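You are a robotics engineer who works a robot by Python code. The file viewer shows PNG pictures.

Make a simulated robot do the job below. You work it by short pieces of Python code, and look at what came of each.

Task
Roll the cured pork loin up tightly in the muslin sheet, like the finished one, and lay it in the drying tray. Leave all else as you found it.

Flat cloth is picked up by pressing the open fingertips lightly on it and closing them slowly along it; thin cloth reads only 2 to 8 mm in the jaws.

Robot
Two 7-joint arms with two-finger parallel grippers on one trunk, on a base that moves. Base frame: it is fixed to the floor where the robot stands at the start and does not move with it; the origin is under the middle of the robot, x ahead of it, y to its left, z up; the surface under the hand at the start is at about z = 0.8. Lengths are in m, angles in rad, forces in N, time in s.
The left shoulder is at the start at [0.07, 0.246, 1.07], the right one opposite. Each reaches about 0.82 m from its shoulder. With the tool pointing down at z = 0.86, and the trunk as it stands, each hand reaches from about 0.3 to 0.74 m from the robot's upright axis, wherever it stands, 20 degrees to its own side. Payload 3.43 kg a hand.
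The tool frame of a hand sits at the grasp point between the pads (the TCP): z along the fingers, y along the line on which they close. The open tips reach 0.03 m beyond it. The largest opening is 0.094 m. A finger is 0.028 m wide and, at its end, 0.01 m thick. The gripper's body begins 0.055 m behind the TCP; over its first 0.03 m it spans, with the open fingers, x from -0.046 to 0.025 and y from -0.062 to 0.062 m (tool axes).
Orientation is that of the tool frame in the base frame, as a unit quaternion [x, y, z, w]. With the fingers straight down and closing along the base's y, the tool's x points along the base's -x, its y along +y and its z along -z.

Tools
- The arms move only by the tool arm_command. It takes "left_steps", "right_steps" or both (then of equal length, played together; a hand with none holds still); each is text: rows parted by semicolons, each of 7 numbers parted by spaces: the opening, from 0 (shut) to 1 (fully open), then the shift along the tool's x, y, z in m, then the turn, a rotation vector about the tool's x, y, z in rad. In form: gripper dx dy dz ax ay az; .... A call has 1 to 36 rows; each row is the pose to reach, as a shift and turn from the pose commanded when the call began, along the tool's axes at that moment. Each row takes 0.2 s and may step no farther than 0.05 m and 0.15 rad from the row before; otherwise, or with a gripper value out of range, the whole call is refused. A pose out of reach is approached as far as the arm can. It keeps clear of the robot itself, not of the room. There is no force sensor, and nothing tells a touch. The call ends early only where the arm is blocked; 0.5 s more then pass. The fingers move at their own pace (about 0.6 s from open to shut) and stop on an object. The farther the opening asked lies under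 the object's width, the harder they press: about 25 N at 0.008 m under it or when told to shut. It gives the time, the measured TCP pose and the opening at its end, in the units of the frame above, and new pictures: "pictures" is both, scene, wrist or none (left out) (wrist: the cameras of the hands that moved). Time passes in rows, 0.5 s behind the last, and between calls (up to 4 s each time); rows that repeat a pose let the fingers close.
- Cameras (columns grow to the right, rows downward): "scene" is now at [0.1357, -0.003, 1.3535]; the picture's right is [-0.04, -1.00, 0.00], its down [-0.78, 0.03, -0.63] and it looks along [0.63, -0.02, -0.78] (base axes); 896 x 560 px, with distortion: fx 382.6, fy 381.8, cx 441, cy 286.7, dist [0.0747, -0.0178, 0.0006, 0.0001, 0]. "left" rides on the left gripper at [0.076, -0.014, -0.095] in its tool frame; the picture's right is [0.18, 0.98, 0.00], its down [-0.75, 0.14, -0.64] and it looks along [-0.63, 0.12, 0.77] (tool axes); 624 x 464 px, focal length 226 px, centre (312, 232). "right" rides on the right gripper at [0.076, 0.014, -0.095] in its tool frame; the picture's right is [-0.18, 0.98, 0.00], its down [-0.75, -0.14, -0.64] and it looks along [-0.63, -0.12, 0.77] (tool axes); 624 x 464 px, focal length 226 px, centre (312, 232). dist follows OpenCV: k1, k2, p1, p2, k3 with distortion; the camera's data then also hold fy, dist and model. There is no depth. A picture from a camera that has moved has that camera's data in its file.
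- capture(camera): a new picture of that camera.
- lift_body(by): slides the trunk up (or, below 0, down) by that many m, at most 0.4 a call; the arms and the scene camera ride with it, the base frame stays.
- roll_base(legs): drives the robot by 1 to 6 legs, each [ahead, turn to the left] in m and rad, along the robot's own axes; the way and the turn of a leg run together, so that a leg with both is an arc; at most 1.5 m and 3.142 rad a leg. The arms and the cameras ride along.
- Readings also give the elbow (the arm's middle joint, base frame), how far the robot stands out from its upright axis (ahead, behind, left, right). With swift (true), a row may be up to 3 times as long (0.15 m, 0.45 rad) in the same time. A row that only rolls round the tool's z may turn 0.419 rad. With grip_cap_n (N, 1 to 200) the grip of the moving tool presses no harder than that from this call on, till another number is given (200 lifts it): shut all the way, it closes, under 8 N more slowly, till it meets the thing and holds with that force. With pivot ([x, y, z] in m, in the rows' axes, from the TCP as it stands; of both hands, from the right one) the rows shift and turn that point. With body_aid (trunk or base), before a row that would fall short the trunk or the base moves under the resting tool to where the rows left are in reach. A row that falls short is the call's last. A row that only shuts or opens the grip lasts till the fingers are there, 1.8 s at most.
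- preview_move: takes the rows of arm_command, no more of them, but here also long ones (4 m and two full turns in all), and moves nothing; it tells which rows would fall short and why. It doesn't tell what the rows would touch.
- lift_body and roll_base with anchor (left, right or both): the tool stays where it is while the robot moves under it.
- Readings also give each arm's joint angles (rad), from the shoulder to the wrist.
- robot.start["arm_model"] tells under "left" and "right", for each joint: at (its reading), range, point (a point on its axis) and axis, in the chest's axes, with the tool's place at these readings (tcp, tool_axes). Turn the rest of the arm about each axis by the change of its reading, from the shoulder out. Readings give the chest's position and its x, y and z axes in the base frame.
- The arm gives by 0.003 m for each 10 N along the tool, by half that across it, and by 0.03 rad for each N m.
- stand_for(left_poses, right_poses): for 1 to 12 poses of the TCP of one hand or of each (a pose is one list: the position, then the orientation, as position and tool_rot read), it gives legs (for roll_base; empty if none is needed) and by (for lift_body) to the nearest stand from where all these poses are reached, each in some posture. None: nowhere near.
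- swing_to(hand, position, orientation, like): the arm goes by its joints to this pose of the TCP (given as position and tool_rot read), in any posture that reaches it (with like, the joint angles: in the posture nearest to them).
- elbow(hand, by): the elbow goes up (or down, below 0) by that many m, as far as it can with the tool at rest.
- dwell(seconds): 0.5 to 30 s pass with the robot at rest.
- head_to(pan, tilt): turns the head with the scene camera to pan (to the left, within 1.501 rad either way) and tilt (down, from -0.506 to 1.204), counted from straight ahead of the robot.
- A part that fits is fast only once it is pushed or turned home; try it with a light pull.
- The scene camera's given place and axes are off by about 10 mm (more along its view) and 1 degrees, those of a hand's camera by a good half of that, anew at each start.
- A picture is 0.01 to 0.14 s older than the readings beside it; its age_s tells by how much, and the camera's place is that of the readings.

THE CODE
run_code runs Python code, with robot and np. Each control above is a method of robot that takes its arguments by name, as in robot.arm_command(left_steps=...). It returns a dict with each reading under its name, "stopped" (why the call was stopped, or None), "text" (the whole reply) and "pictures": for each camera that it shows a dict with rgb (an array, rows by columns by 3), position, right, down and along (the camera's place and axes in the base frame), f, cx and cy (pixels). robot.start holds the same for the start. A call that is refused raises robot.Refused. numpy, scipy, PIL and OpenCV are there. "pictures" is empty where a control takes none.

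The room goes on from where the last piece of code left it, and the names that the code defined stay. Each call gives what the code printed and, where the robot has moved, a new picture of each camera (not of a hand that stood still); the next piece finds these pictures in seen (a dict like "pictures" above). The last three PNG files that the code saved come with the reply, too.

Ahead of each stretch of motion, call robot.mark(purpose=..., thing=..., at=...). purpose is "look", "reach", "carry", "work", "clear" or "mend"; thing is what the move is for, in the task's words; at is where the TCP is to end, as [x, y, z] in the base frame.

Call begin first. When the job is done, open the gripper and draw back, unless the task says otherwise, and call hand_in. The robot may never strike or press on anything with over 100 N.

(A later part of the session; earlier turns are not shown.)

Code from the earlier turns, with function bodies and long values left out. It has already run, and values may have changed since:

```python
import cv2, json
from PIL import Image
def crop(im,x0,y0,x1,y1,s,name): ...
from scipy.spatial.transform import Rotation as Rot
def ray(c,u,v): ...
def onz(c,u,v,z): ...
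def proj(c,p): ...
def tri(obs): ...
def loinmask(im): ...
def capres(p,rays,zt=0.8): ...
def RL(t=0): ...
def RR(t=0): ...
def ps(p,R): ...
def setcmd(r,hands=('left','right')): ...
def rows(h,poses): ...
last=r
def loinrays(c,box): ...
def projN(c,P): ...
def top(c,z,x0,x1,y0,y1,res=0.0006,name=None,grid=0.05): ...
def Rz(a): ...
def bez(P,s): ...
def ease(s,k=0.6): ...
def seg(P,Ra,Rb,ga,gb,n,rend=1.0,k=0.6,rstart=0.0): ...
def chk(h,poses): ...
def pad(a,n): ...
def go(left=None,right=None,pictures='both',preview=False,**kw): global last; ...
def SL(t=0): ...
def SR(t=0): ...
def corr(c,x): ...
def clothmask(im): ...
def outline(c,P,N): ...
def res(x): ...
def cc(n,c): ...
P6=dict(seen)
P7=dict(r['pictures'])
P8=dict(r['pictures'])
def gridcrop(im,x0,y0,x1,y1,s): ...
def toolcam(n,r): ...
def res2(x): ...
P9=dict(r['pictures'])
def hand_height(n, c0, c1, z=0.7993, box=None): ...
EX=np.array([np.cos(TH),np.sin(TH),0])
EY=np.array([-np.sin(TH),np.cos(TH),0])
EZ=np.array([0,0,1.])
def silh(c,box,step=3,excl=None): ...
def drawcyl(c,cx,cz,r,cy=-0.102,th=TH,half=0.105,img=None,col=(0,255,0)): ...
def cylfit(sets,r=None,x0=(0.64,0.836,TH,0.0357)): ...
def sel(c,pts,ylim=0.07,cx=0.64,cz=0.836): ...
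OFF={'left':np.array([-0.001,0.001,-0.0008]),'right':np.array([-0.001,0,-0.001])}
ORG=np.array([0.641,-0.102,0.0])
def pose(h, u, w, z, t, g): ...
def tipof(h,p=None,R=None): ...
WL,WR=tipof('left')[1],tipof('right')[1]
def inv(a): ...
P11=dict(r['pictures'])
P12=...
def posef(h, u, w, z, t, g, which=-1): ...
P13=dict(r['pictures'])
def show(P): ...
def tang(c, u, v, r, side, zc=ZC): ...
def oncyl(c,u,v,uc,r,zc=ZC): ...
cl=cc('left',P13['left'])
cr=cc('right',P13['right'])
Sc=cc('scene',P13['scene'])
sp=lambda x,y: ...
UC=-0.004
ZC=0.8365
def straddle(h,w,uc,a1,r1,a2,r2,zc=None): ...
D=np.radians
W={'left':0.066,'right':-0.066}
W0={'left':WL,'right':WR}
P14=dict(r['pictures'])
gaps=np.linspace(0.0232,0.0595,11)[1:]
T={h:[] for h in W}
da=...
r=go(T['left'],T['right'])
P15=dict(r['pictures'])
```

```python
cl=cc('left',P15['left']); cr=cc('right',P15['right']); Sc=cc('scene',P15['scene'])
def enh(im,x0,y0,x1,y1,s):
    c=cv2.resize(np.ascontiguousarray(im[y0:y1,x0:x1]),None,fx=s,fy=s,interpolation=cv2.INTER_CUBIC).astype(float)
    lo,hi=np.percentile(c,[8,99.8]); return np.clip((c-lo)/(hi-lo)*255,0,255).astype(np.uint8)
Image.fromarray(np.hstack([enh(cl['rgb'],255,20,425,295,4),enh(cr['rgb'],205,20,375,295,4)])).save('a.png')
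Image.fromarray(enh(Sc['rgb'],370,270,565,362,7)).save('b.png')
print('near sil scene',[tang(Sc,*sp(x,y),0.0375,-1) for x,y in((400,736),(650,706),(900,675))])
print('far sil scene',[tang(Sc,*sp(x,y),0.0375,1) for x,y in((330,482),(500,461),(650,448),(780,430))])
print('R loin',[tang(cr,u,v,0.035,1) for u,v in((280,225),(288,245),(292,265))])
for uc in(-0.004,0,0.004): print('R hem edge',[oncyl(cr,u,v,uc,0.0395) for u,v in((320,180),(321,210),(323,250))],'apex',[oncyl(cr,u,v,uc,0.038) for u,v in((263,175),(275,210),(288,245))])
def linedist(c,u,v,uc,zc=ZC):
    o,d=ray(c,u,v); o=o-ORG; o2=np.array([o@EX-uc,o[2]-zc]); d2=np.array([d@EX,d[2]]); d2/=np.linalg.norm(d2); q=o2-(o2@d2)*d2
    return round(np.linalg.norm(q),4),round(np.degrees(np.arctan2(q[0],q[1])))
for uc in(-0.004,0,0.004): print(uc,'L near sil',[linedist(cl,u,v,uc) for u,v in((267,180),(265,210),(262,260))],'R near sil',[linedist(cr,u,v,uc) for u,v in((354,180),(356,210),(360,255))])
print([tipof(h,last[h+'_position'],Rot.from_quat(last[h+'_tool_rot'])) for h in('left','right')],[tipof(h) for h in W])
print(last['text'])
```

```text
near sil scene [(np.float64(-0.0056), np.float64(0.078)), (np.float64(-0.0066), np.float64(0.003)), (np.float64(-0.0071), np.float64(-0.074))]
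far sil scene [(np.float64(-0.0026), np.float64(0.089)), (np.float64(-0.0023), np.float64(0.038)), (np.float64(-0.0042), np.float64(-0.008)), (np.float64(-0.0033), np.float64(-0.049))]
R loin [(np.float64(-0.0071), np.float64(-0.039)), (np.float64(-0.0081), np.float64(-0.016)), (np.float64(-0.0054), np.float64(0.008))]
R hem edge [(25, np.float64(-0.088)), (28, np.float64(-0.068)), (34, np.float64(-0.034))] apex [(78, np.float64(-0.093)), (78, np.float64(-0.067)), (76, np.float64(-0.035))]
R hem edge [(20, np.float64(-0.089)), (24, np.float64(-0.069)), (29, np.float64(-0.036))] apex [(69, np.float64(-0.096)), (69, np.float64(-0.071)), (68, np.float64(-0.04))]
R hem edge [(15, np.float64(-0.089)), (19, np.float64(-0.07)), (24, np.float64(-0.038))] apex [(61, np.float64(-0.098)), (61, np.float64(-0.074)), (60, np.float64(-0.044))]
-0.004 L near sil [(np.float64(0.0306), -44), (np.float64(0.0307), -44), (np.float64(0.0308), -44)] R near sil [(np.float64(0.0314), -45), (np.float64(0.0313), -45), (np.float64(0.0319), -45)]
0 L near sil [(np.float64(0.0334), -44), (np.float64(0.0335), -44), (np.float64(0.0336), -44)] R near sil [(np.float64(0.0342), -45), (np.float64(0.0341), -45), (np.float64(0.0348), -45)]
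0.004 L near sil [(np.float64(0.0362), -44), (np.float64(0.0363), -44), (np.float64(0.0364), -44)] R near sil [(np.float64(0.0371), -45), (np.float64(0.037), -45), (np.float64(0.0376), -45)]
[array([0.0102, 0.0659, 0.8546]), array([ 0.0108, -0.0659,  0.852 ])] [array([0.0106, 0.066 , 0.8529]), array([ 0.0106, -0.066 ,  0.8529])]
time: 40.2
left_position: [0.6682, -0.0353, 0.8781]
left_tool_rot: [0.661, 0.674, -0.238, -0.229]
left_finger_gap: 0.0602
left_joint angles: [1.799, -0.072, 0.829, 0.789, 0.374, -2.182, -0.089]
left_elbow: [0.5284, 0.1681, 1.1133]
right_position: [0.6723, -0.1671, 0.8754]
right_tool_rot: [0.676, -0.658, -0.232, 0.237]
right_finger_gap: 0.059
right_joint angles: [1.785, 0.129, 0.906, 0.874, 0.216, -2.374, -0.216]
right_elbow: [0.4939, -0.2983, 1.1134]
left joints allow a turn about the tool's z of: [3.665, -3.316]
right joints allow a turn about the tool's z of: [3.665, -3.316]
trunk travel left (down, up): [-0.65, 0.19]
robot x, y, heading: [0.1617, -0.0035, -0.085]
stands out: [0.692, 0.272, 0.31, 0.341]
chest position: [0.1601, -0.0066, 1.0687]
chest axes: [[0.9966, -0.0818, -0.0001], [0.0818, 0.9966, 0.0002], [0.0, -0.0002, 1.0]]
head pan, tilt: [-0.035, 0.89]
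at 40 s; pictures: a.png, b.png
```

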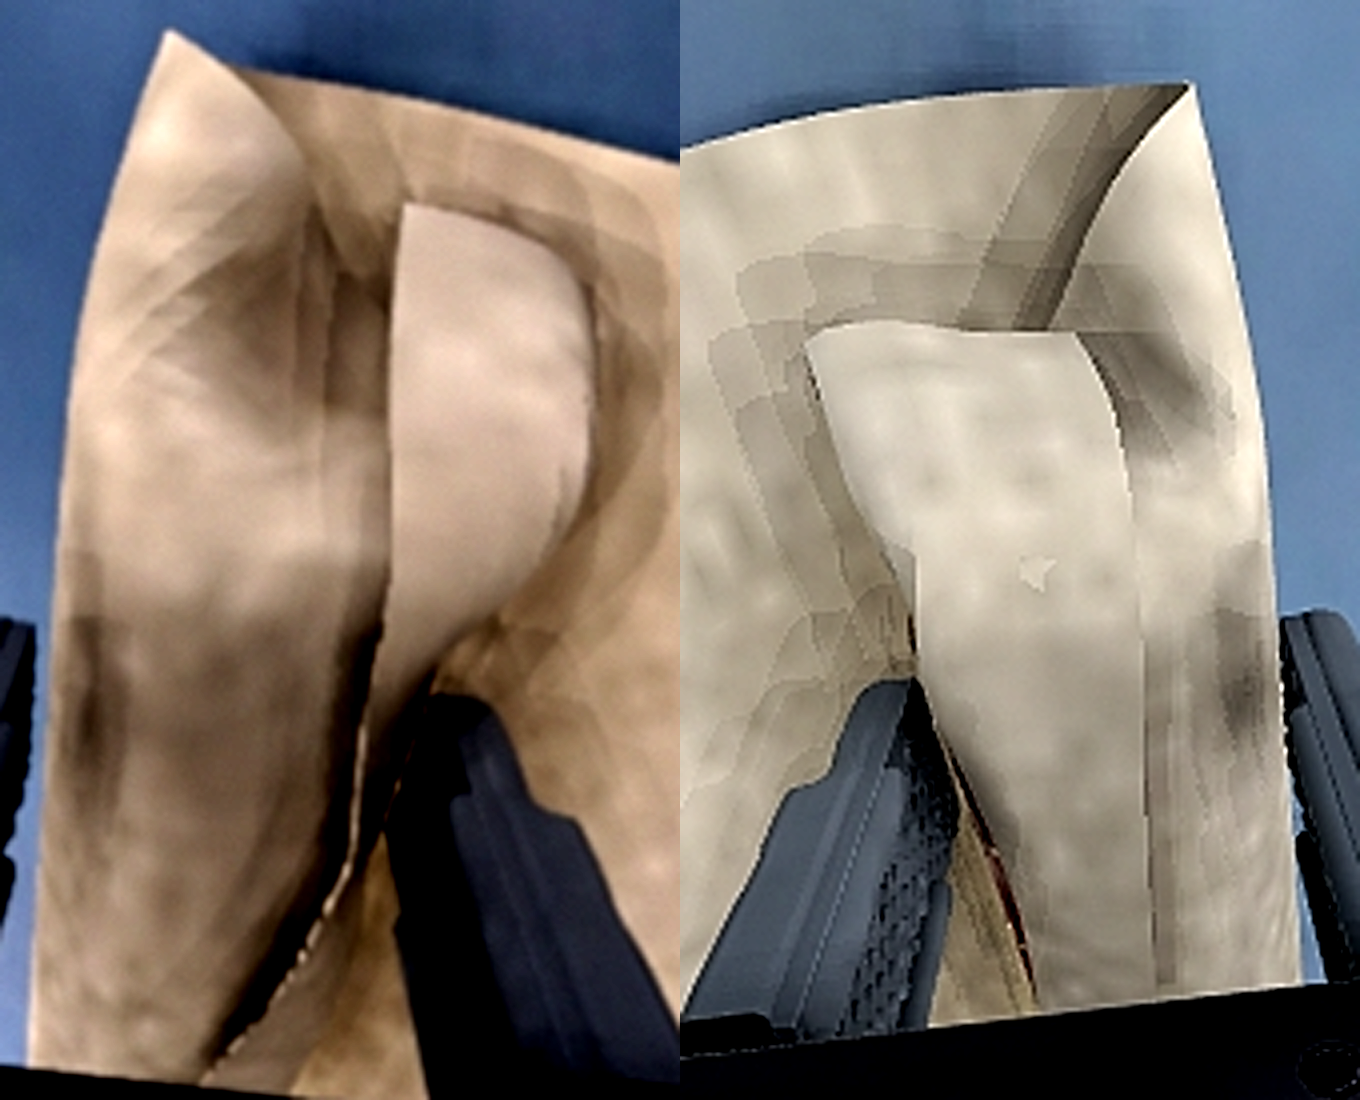

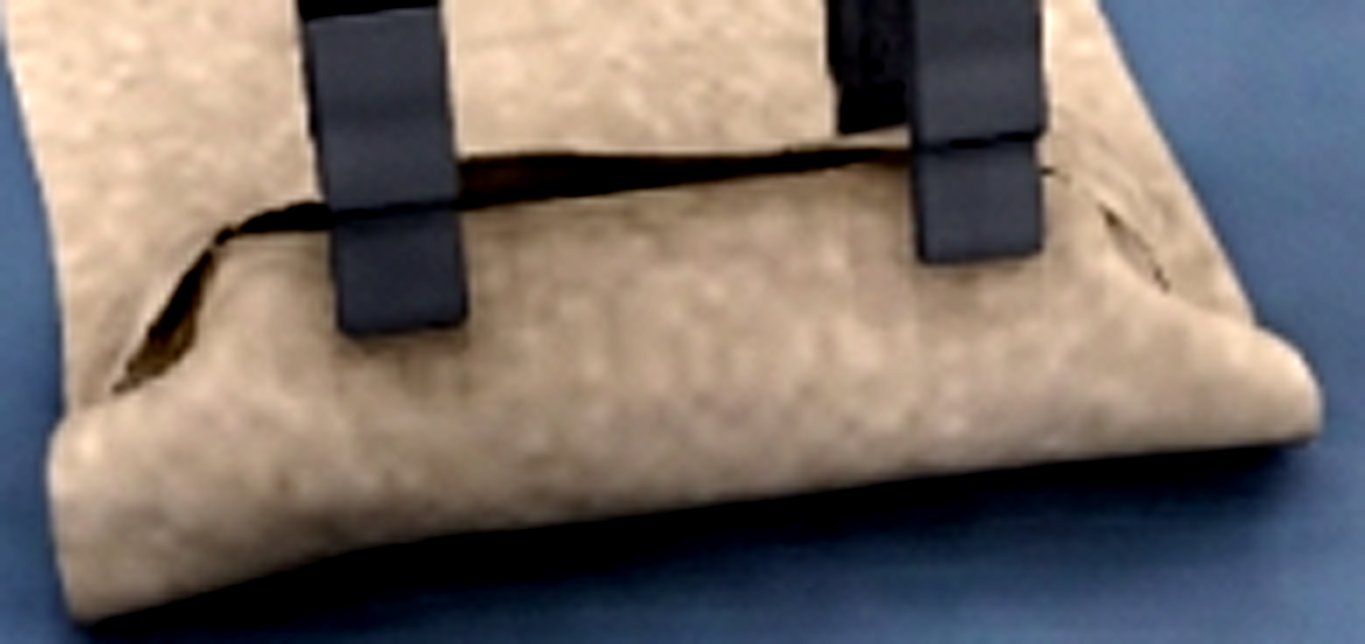

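```python
def redsil(c,box):
    x0,y0,x1,y1=box; f=cv2.GaussianBlur(c['rgb'].astype(np.float32),(0,0),0.7); m=((f[...,0]-f[...,1])/(f[...,0]+10)>0.15)
    m=m[y0:y1,x0:x1].astype(np.uint8); m=cv2.morphologyEx(m,cv2.MORPH_CLOSE,np.ones((5,5),np.uint8))
    cs,_=cv2.findContours(m,cv2.RETR_EXTERNAL,cv2.CHAIN_APPROX_NONE); out=[]
    for k in cs:
        if len(k)>40: out+=list(k[:,0,:]+[x0,y0])
    return out
def support(c,pts,uc,zc=0.835):
    out=[]
    for u,v in pts:
        o,d=ray(c,float(u),float(v)); o=o-ORG; o2=np.array([o@EX-uc,o[2]-zc]); d2=np.array([d@EX,d[2]]); s=np.linalg.norm(d2); d2/=s; t=-(o2@d2); q=o2+t*d2
        out.append((np.degrees(np.arctan2(q[0],q[1])),np.linalg.norm(q)+0.5*t/s/c['f'],o@EY+t/s*(d@EY)))
    return np.array(out)
lst=[('P6s','scene',P6,(395,285,535,350)),('P7s','scene',P7,(395,285,535,350)),('P8s','scene',P8,(440,285,535,350)),('P6l','left',P6,(240,0,490,295)),('P7l','left',P7,(255,0,410,280)),
('P8l','left',P8,(410,210,624,385)),('P8r','right',P8,(0,195,205,380)),('P9l','left',P9,(410,210,624,385)),('P9r','right',P9,(0,195,205,380)),('P11l','left',P11,(355,165,510,305)),('P11r','right',P11,(125,160,270,290))]
for nm,n,PP,box in lst:
    c=cc(n,PP[n]); Sx=support(c,redsil(c,box),0.0)
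    for sgn in(-1,1):
        s=''
        for w0 in(-0.075,-0.045,-0.015,0.015,0.045,0.075):
            k=(abs(Sx[:,2]-w0)<0.012)&(np.sign(Sx[:,0])==sgn)&(Sx[:,1]>0.022)
            if k.sum()>2: j=np.argsort(Sx[k,1])[int(0.8*(k.sum()-1))]; s+=' %4d:%4.1f'%(Sx[k,0][j],Sx[k,1][j]*1000)
            else: s+=' '*10
        print('%-5s'%nm,s)
```

```text
P6s    -120:36.5 -120:36.2 -120:34.5 -120:35.5 -120:36.6 -120:36.4
P6s      53:34.8   52:39.4   52:44.9   52:43.1   53:34.2   53:34.5
P7s    -120:39.8 -120:39.7 -120:39.3 -120:39.2 -120:39.4 -120:40.5
P7s      53:33.2   53:32.9   53:31.6   53:34.3   53:34.3   53:34.2
P8s    -120:39.7 -120:39.8 -120:39.6 -120:40.6 -119:47.2          
P8s      53:33.5   53:33.3   53:33.5   53:34.1   53:33.6          
P6l               -78:32.2  -78:32.3  -78:32.6  -78:32.1  -78:31.9
P6l                63:30.8   62:33.6   61:34.3   61:33.9   61:33.9
P7l     -83:35.1  -82:35.8  -82:35.7  -82:35.5  -83:35.4  -83:35.2
P7l      74:33.6   74:33.6   74:33.6   74:33.9   73:34.1   73:34.2
P8l                                  -139:39.0 -139:38.7 -139:38.7
P8l                                    20:31.1   20:31.3   20:31.2
P8r    -137:38.7 -137:39.4 -137:39.3                              
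P8r      23:30.5   23:30.5   23:30.6   23:30.6                    
P9l                                  -141:38.7 -141:38.8 -141:38.6
P9l                                    18:30.2   18:30.3   18:30.4
P9r    -139:40.1 -139:40.6 -140:39.5                              
P9r      20:28.7   20:28.6   20:28.7   20:28.7                    
P11l             -119:37.2 -118:39.3 -118:38.9 -118:39.4 -118:39.5
P11l                         41:32.0   41:32.2   41:32.4   41:32.3
P11r   -117:39.7 -117:39.7 -117:39.5 -117:39.4 -118:35.9          
P11r     43:31.7   43:31.4   43:30.8   45:25.4
at 40 s; pictures: none, as the robot has not moved
```

```python
def overlay(c,box,s,uc,zc=0.831,r=0.035,angs=(0,30,60,90),gain=True):
    x0,y0,x1,y1=box; img=np.ascontiguousarray(enh(c['rgb'],x0,y0,x1,y1,s) if gain else cv2.resize(np.ascontiguousarray(c['rgb'][y0:y1,x0:x1]),None,fx=s,fy=s,interpolation=cv2.INTER_CUBIC))
    o=c['position']-ORG; o2=np.array([o@EX-uc,o[2]-zc]); a0=np.arctan2(o2[0],o2[1]); da=np.arccos(r/np.linalg.norm(o2))
    for a,col in [(a0-da,(0,255,0)),(a0+da,(0,255,0))]+[(D(x),(0,0,255)) for x in angs]:
        for w in np.linspace(-0.1,0.1,21):
            p=proj(c,ORG+(uc+r*np.sin(a))*EX+w*EY+(zc+r*np.cos(a))*EZ); cv2.circle(img,(int((p[0]-x0+0.5)*s),int((p[1]-y0+0.5)*s)),2,col,-1)
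    return img
Image.fromarray(np.hstack([overlay(cc('left',P15['left']),(250,110,390,295),5,-0.002),overlay(cc('right',P15['right']),(230,110,370,295),5,-0.002)])).save('a.png')
Image.fromarray(np.hstack([overlay(cc('left',P13['left']),(235,110,375,295),5,-0.002),overlay(cc('right',P13['right']),(250,110,390,295),5,-0.002)])).save('b.png')
Image.fromarray(np.hstack([overlay(cc('left',P14['left']),(250,110,390,295),5,-0.002),overlay(cc('right',P14['right']),(230,110,370,295),5,-0.002)])).save('c.png')
```

```text
at 40 s; pictures: a.png, b.png, c.png
```

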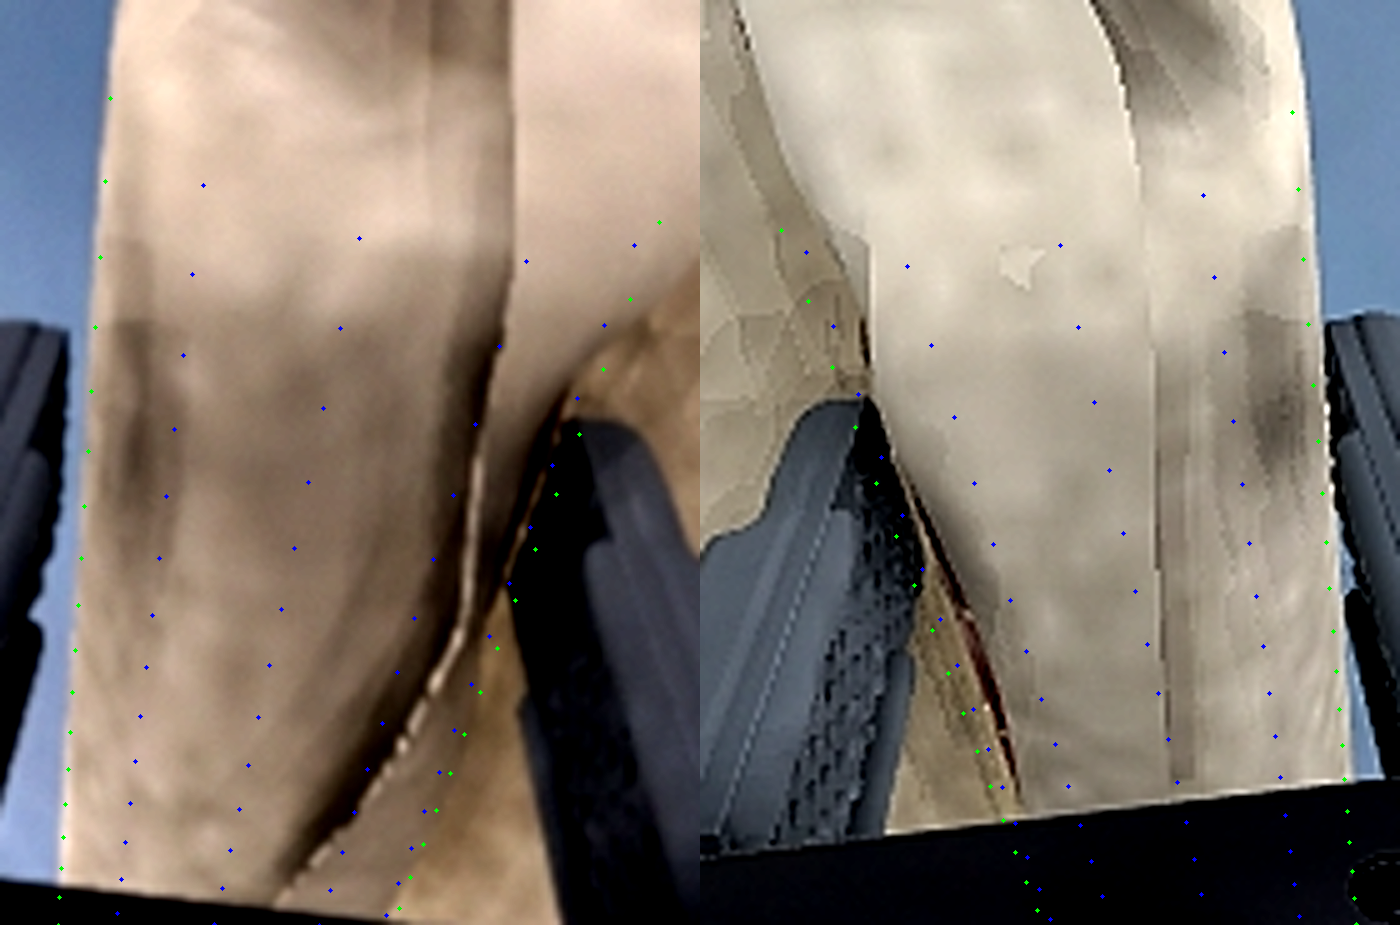

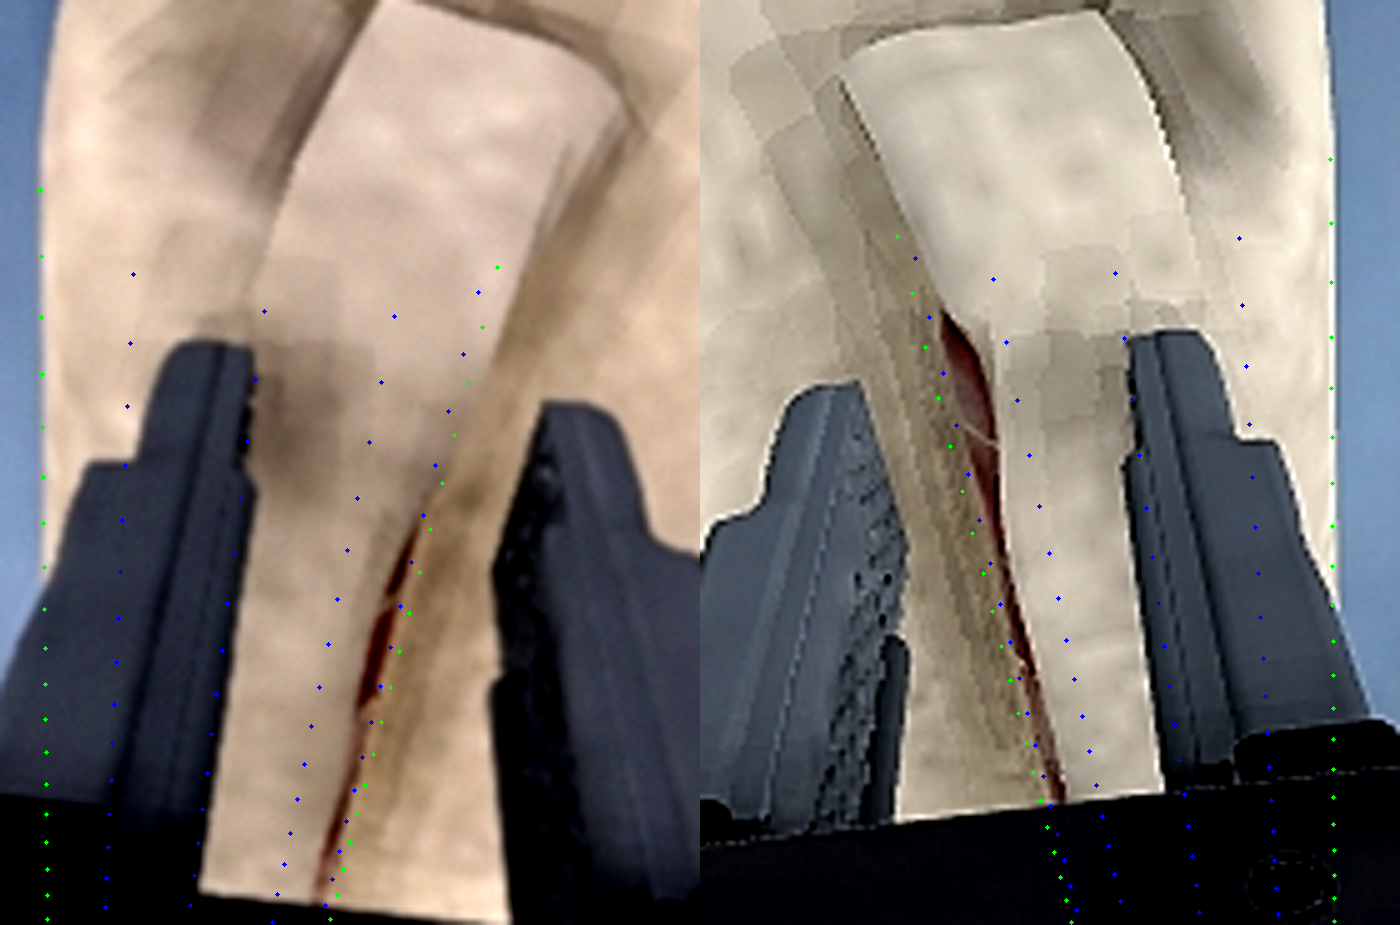

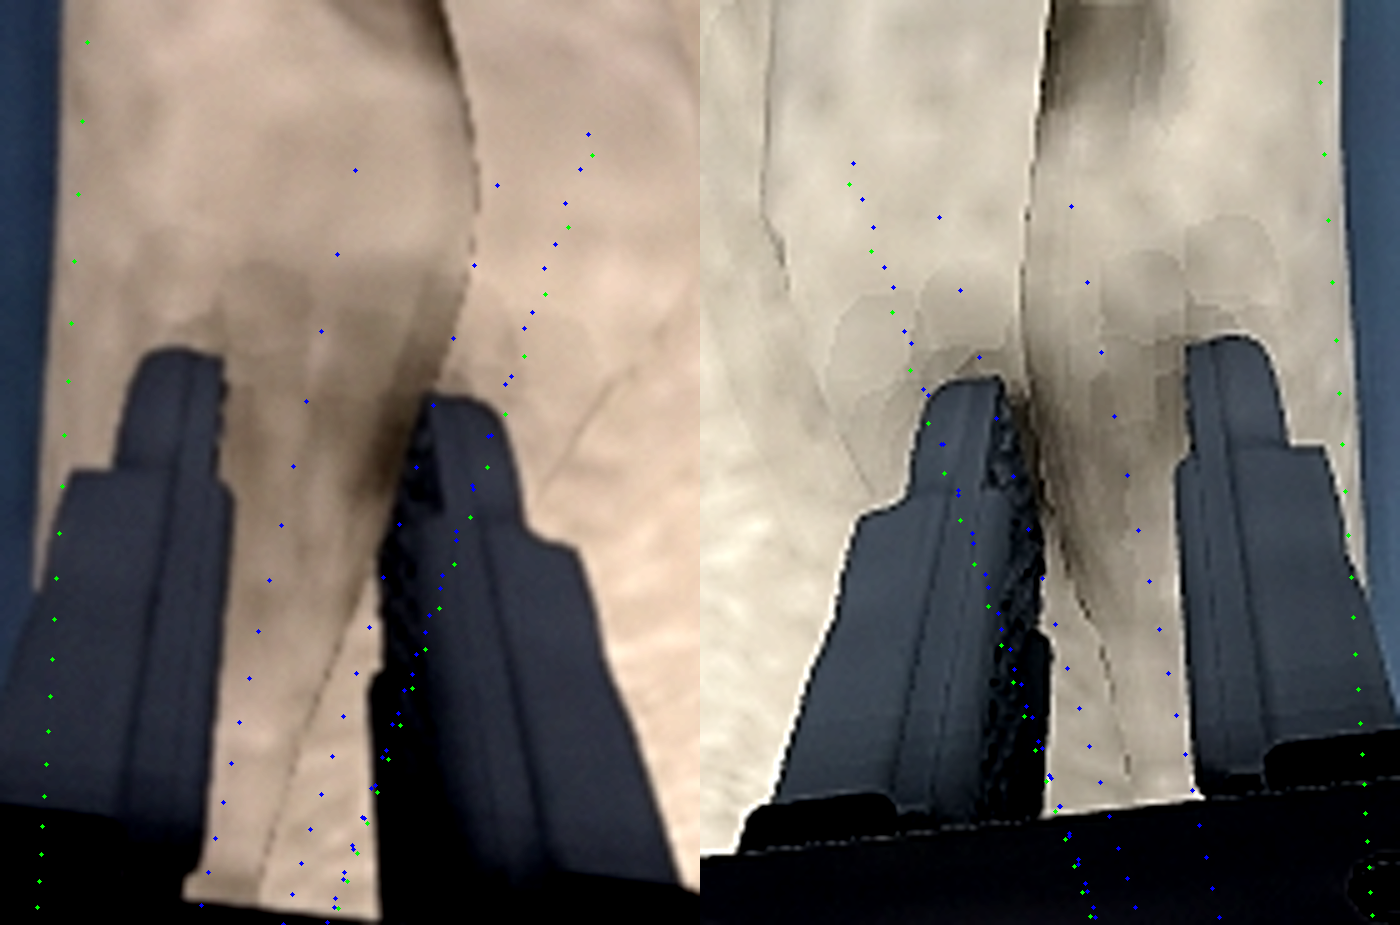

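```python
UC=-0.0065; ZC=0.8315
T={h:[] for h in W}
un,zn=-0.0127,0.8714
for i,(t,g,z) in enumerate(((-0.6,0.69,0.8718),(-0.47,0.75,0.872),(-0.33,0.75,0.872),(-0.19,0.75,0.8715),(-0.07,0.75,0.870),(0,0.75,0.8675))):
    for h in W: T[h].append(posef(h,un,W[h],z,t,g))
print(chk('left',T['left']))
robot.mark(purpose="work",thing="cured pork loin in the muslin",at=[float(x) for x in T['left'][-1][1]])
r=go(T['left'],T['right']); P16=dict(r['pictures'])
def show(P,uc=None):
    crop(P['scene']['rgb'],350,205,580,370,5.5,'a.png')
    Image.fromarray(np.hstack([enh(P['left']['rgb'],190,10,460,300,2.6),enh(P['right']['rgb'],165,10,435,300,2.6)])).save('b.png')
show(P16)
```

```text
(6, np.float64(0.0065), 0.14)
left t 42.2 pos [0.6623, -0.0357, 0.8996] err [-0.0005  0.0007  0.0013] roterr [0.0028 0.     0.0023] gap 0.0699 q [2.26, 0.056, 0.773, 1.538, -0.377, -1.223, -0.187]
right t 42.2 pos [0.665, -0.1703, 0.8993] err [-0.0013 -0.0029  0.0008] roterr [ 0.0014  0.0014 -0.002 ] gap 0.07 q [2.049, 0.529, 1.025, 1.667, -0.733, -1.503, -0.276]
at 42 s; pictures: scene, right, left, a.png, b.png
```

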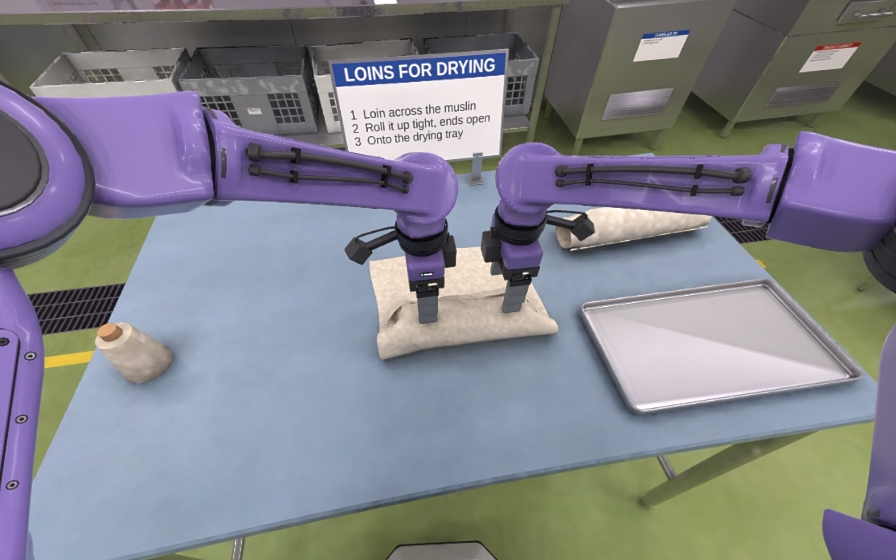

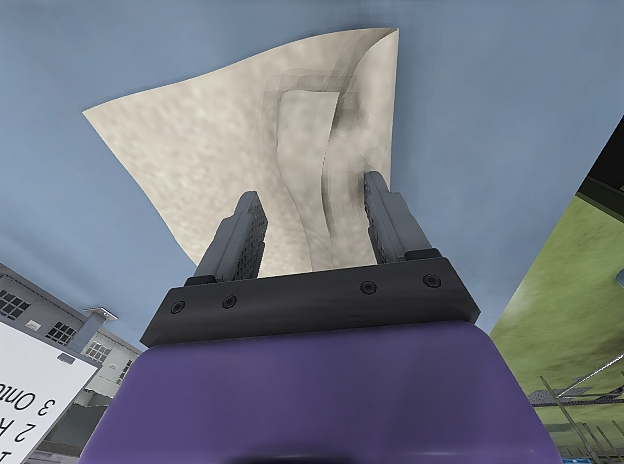

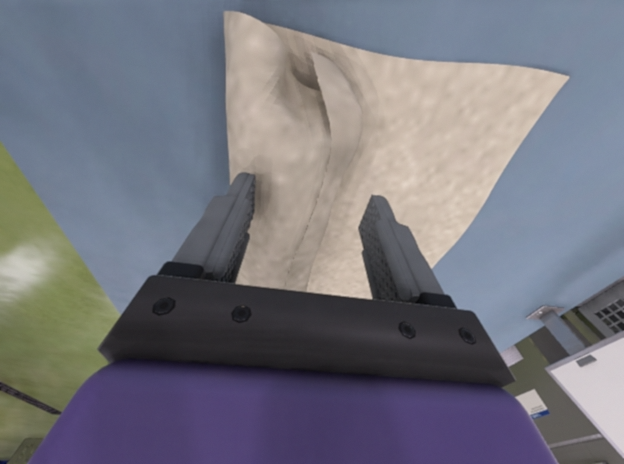

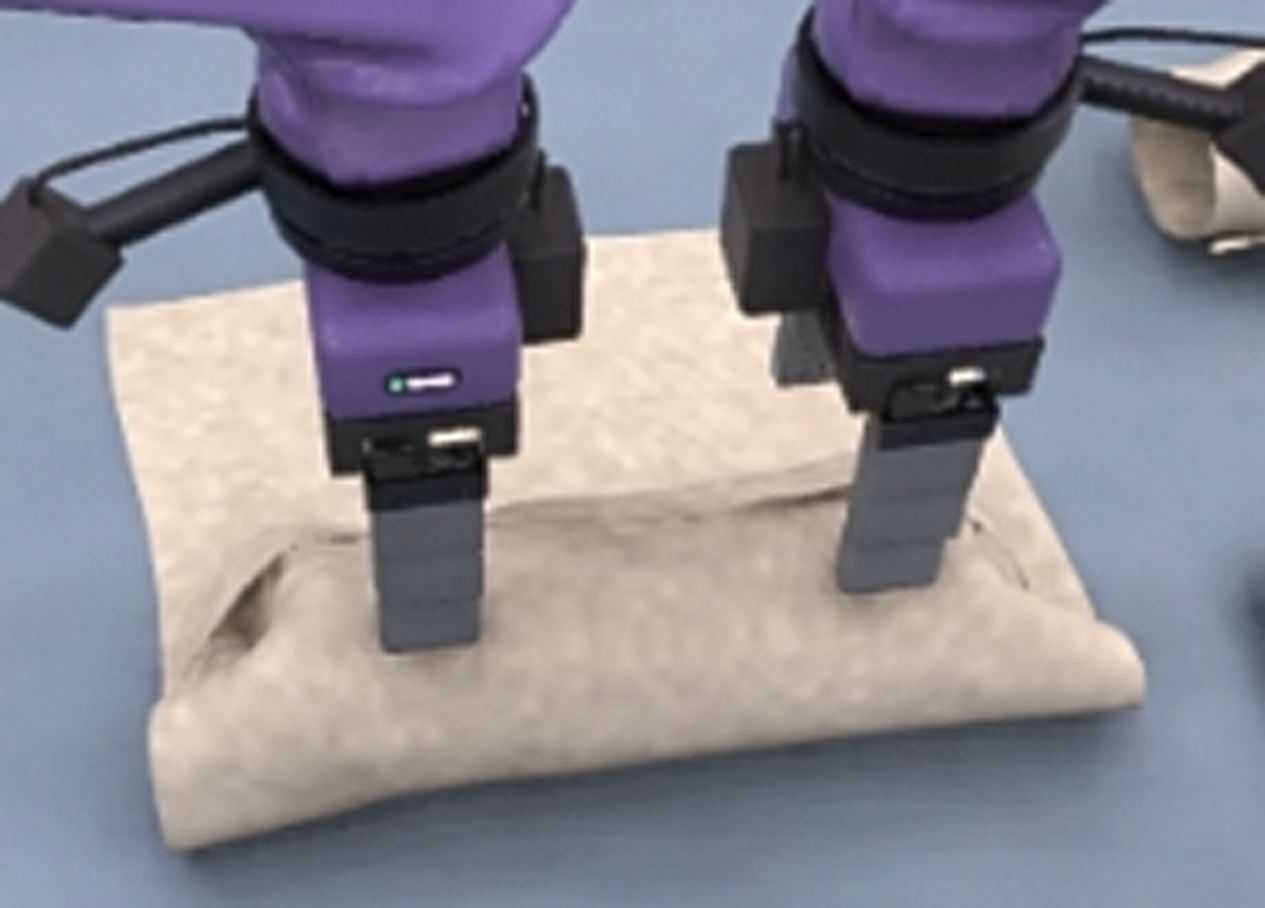

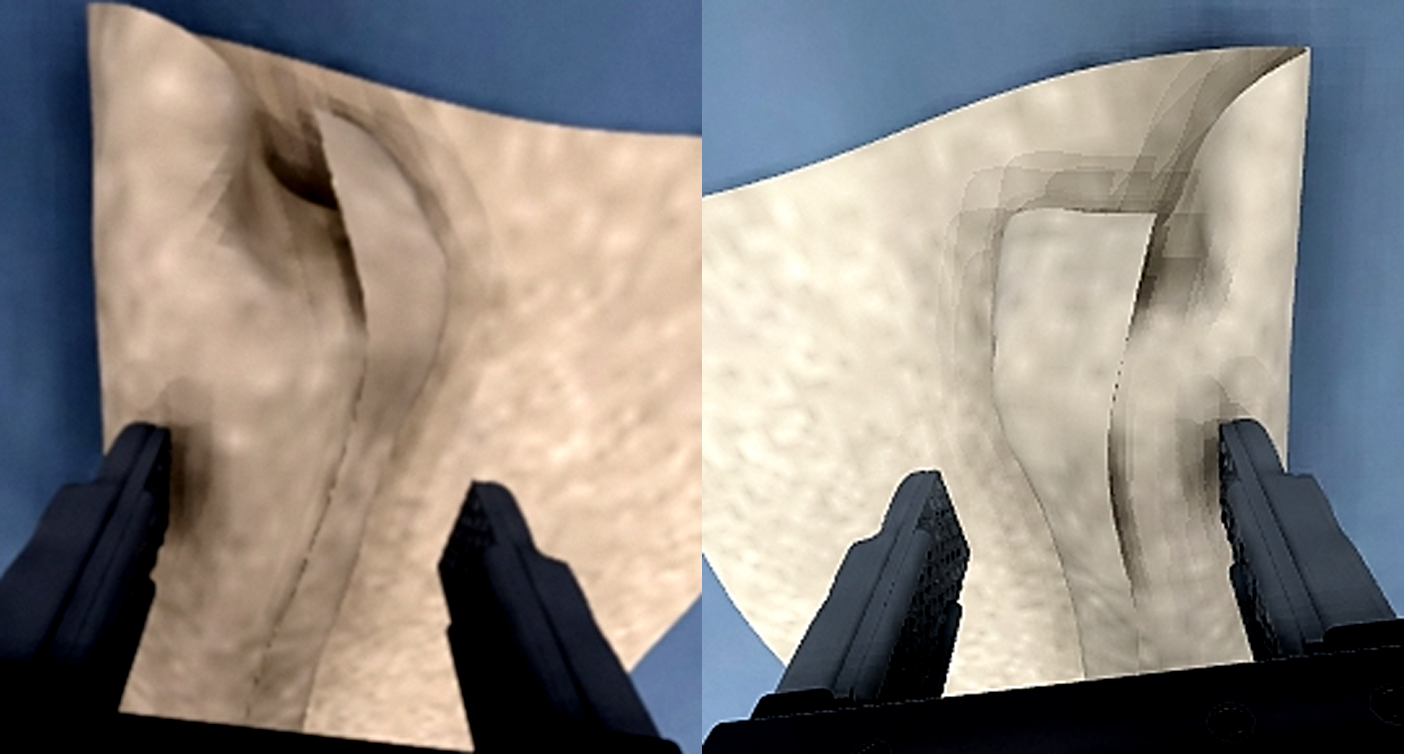

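```python
def corner_rel(a,R,b=0.006,rho=0.004):
    # near finger's inner tip corner relative to the roll's axis; a = arc angle since the corner passed the top
    if a<=0: return np.array([R*np.sin(a),R*np.cos(a)])
    if R*a<=b: return np.array([R*a,R])
    ps_=(R*a-b)/(R+rho); return np.array([(R+rho)*np.sin(ps_)+b,(R+rho)*np.cos(ps_)-rho])
RB=0.036; RT=0.0385; PRE=0.0027
def near_roll(th,uc0,a0,g,t=0,R=RT,pre=PRE,wob={}):
    q=corner_rel(a0+th,R); return {h:posef(h,uc0+RB*th+q[0],W[h],ZC+q[1]-pre,t,g) for h in W}
a0=np.arcsin((un-UC)/RT); print(np.degrees(a0))
T={h:[] for h in W}
for i in range(1,8):
    q=near_roll(D(45)*ease(i/7,0.5),UC,a0,0.75)
    for h in W: T[h].append(q[h])
robot.mark(purpose="work",thing="cured pork loin in the muslin",at=[float(x) for x in T['left'][-1][1]])
r=go(T['left'],T['right']); P17=dict(r['pictures']); show(P17)
```

```text
-9.267206368357382
left t 44.2 pos [0.7212, -0.0339, 0.895] err [0.0004 0.001  0.0007] roterr [-0.      0.0028 -0.0005] gap 0.0699 q [2.124, 0.007, 0.756, 1.248, -0.323, -1.346, -0.29]
right t 44.2 pos [0.7212, -0.1649, 0.8947] err [-0.003   0.001   0.0002] roterr [ 0.0028  0.0029 -0.0005] gap 0.07 q [1.96, 0.389, 1.037, 1.37, -0.668, -1.546, -0.403]
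at 44 s; pictures: scene, right, left, a.png, b.png
```

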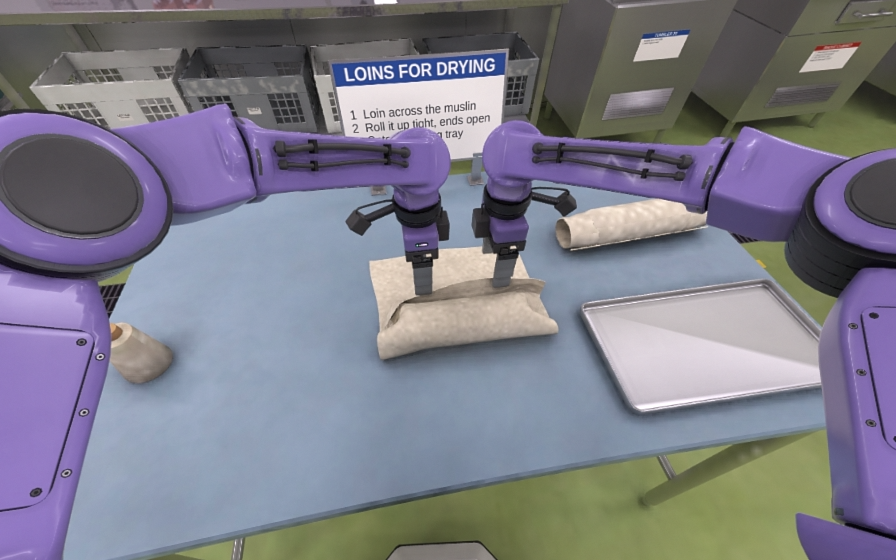

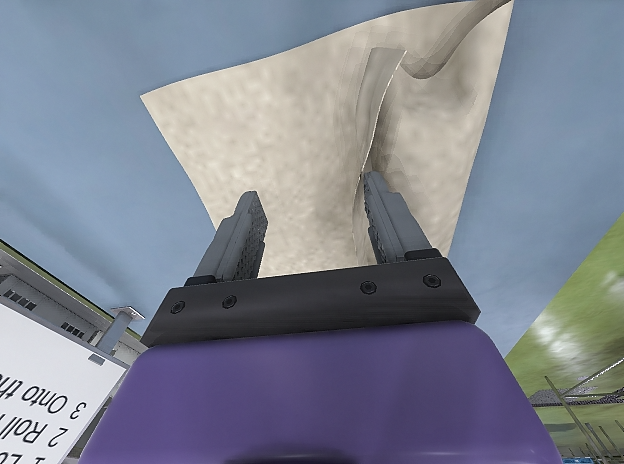

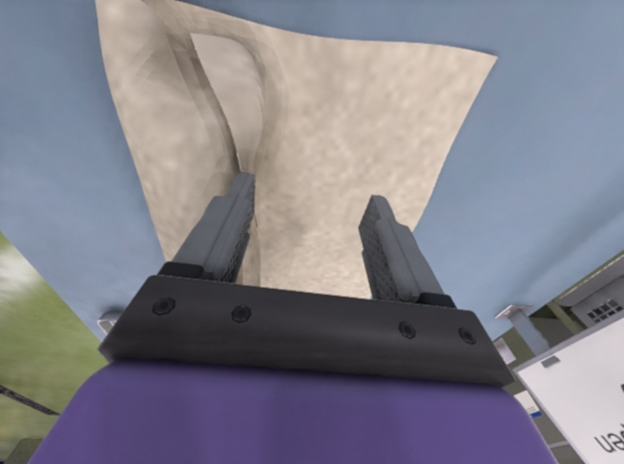

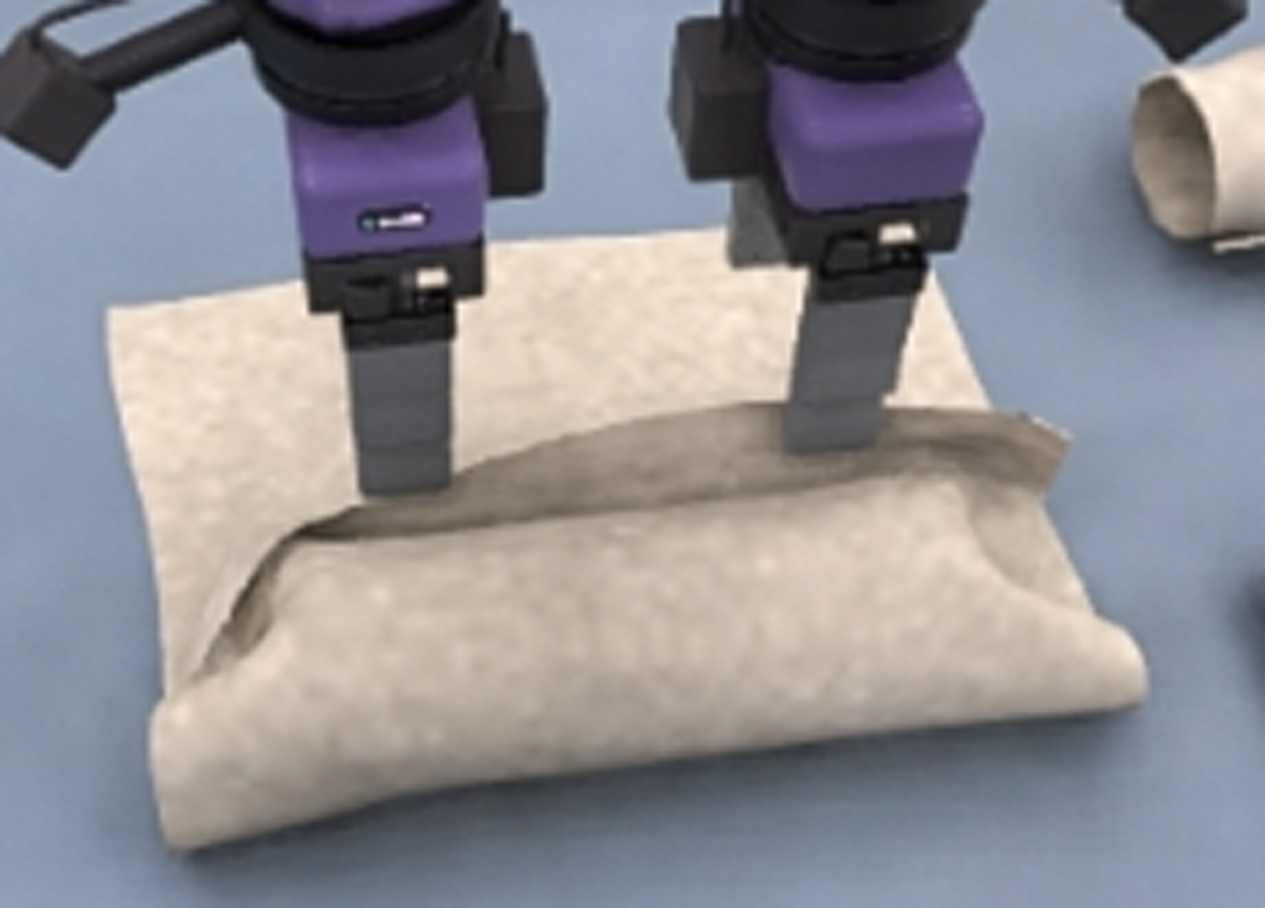

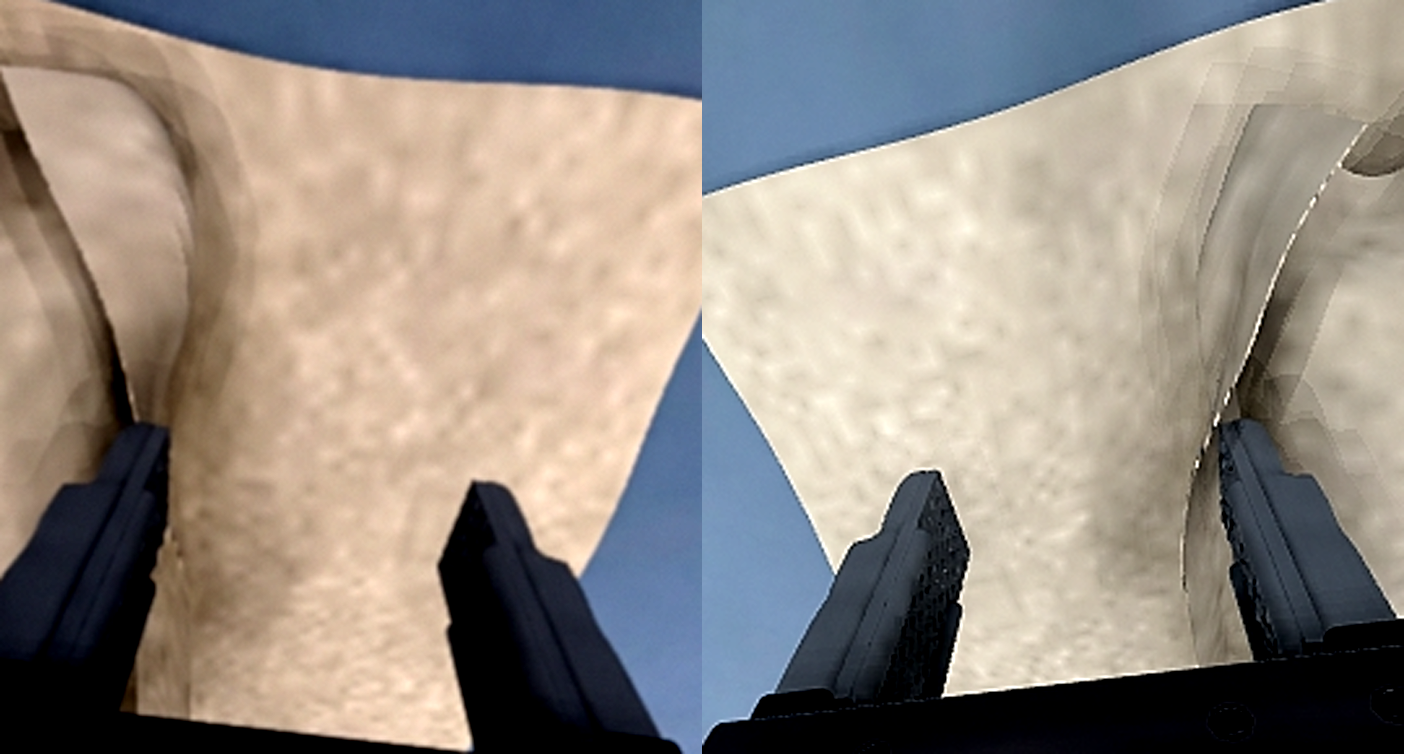

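```python
cl=cc('left',P17['left']); cr=cc('right',P17['right']); Sc=cc('scene',P17['scene'])
sp=lambda x,y:(350+(x+0.5)/5.5-0.5,205+(y+0.5)/5.5-0.5)
def loc(p): q=np.array(p)-ORG; return np.array([q@EX,q@EY,q[2]])
def curve3(c1,pts1,c2,poly2):
    poly2=np.array(poly2,float); s=np.linspace(0,len(poly2)-1,200); dense=np.stack([np.interp(s,np.arange(len(poly2)),poly2[:,k]) for k in(0,1)],1)
    for u,v in pts1:
        best=min((tri([(c1,u,v),(c2,a,b)]) for a,b in dense),key=lambda t:t[1][0]); print(loc(best[0]),best[1][0])
edge=[sp(*p) for p in((200,675),(235,600),(285,540),(360,507),(450,478),(550,443),(650,416),(750,402),(880,406),(1025,414),(1073,437))]
print('left'); curve3(cl,[(191,36),(205,72),(222,108),(234,142),(241,170)],Sc,edge)
print('right'); curve3(cr,[(406,50),(392,78),(379,115),(370,150),(361,178),(353,210),(352,235)],Sc,edge)
print([tipof(h,last[h+'_position'],Rot.from_quat(last[h+'_tool_rot'])) for h in W])
print('near sil scene',[tang(Sc,*sp(x,y),0.036,-1,0.8315) for x,y in((400,792),(650,762),(900,733))])
print('far sil scene',[tang(Sc,*sp(x,y),0.036,1,0.8315) for x,y in((400,537),(500,524),(650,502),(780,488))])
for nm,PP in(('16',P16),('17',P17)):
  c=cc('left',PP['left']); c2=cc('right',PP['right'])
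  if nm=='17': print([linedist(c,u,v,-0.0065,0.8315) for u,v in((141,180),(152,220),(165,262))],[linedist(c2,u,v,-0.0065,0.8315) for u,v in((470,170),(462,210),(452,250))])
Image.fromarray(np.hstack([gridcrop(cl['rgb'],120,100,300,295,4),gridcrop(cr['rgb'],320,100,490,295,4)])).save('a.png')
```

```text
left
[0.0058 0.1341 0.8275] 0.001
[0.0166 0.1223 0.842 ] 0.0002
[0.0275 0.1088 0.8521] 0.0
[0.0345 0.0934 0.8568] 0.0001
[0.0388 0.0778 0.8587] 0.0003
right
[ 0.0239 -0.1382  0.8702] 0.0004
[ 0.0299 -0.1295  0.872 ] 0.0
[ 0.0359 -0.1147  0.8722] 0.0003
[ 0.0405 -0.0976  0.8715] 0.0001
[ 0.0458 -0.0809  0.87  ] 0.0002
[ 0.0523 -0.0562  0.8677] 0.0001
[ 0.0545 -0.0332  0.8672] 0.0001
[array([0.0819, 0.066 , 0.865 ]), array([ 0.0785, -0.0649,  0.8647])]
near sil scene [(np.float64(-0.0041), np.float64(0.078)), (np.float64(-0.0051), np.float64(0.002)), (np.float64(-0.0063), np.float64(-0.075))]
far sil scene [(np.float64(0.0007), np.float64(0.068)), (np.float64(0.0011), np.float64(0.038)), (np.float64(0.0027), np.float64(-0.009)), (np.float64(0.0021), np.float64(-0.05))]
[(np.float64(0.0288), -54), (np.float64(0.0299), -54), (np.float64(0.0304), -54)] [(np.float64(0.0306), -57), (np.float64(0.0326), -57), (np.float64(0.0336), -56)]
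at 44 s; pictures: a.png
```

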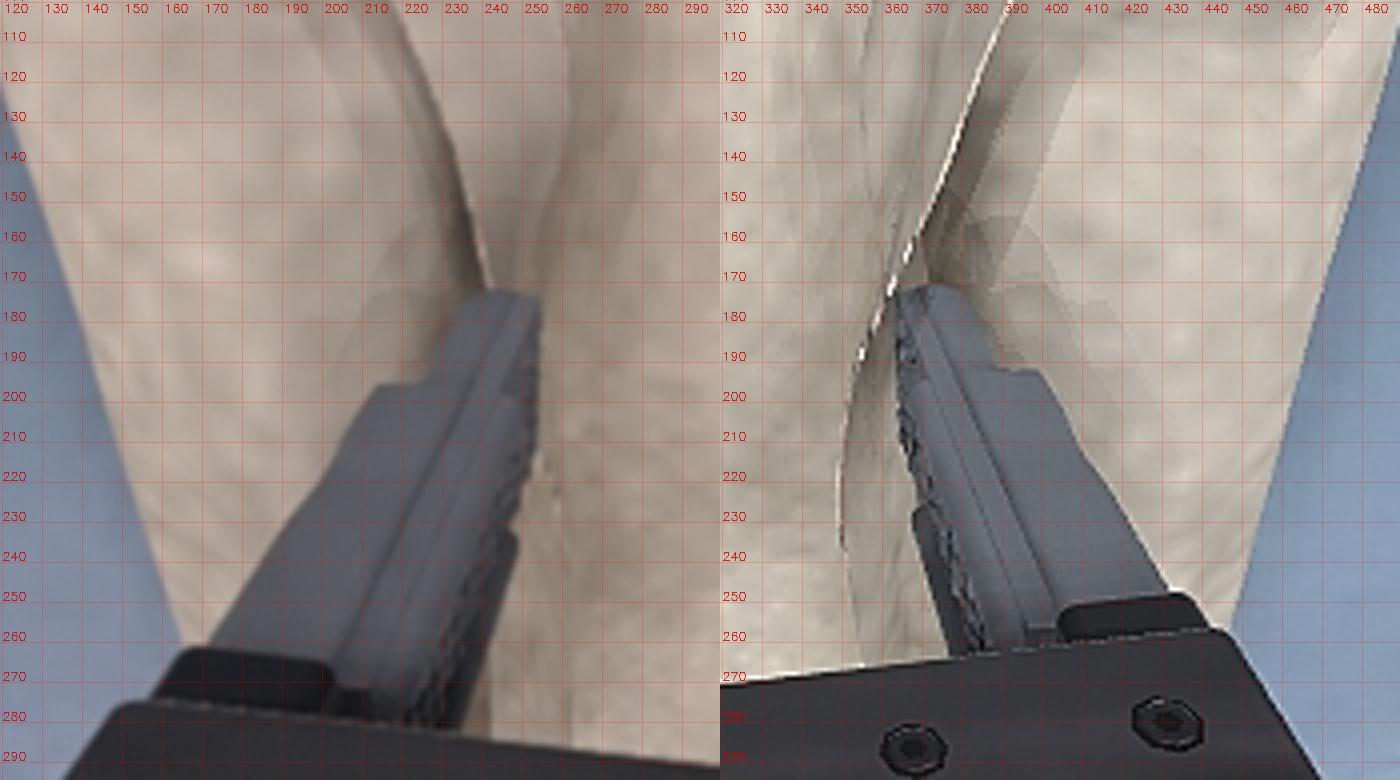

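```python
kl=[(0.039,0.8645,0,0.68),(0.0375,0.857,-0.04,0.6),(0.042,0.850,-0.1,0.52),(0.047,0.842,-0.16,0.44),(0.050,0.833,-0.22,0.38),(0.050,0.824,-0.25,0.38),(0.049,0.817,-0.25,0.38)]
kr=[(0.046,0.862,0,0.68),(0.047,0.856,-0.04,0.6),(0.049,0.850,-0.1,0.52),(0.050,0.842,-0.16,0.44),(0.051,0.833,-0.22,0.38),(0.051,0.824,-0.25,0.38),(0.050,0.817,-0.25,0.38)]
A=[posef('left',u,W['left'],z,t,g) for u,z,t,g in kl]; B=[posef('right',u,W['right'],z,t,g) for u,z,t,g in kr]
go(A,B,preview=True)
robot.mark(purpose="work",thing="muslin sheet",at=[float(x) for x in A[-1][1]])
r=go(A,B); P18=dict(r['pictures']); show(P18)
```

```text
[(7, np.float64(0.0101), 0.06), (7, np.float64(0.0099), 0.06)]
every row is in reach
left t 48.1 pos [0.7131, -0.0344, 0.8447] err [-0.0009  0.0007  0.0023] roterr [-0.001  -0.002  -0.0002] gap 0.0361 q [1.909, -0.037, 0.766, 1.005, -0.122, -1.587, -0.332]
right t 48.1 pos [0.7172, -0.1663, 0.8415] err [-0.0012 -0.0003 -0.0011] roterr [-0.0002  0.0024 -0.0046] gap 0.036 q [1.803, 0.26, 1.014, 1.1, -0.436, -1.765, -0.459]
at 48 s; pictures: scene, right, left, a.png, b.png
```

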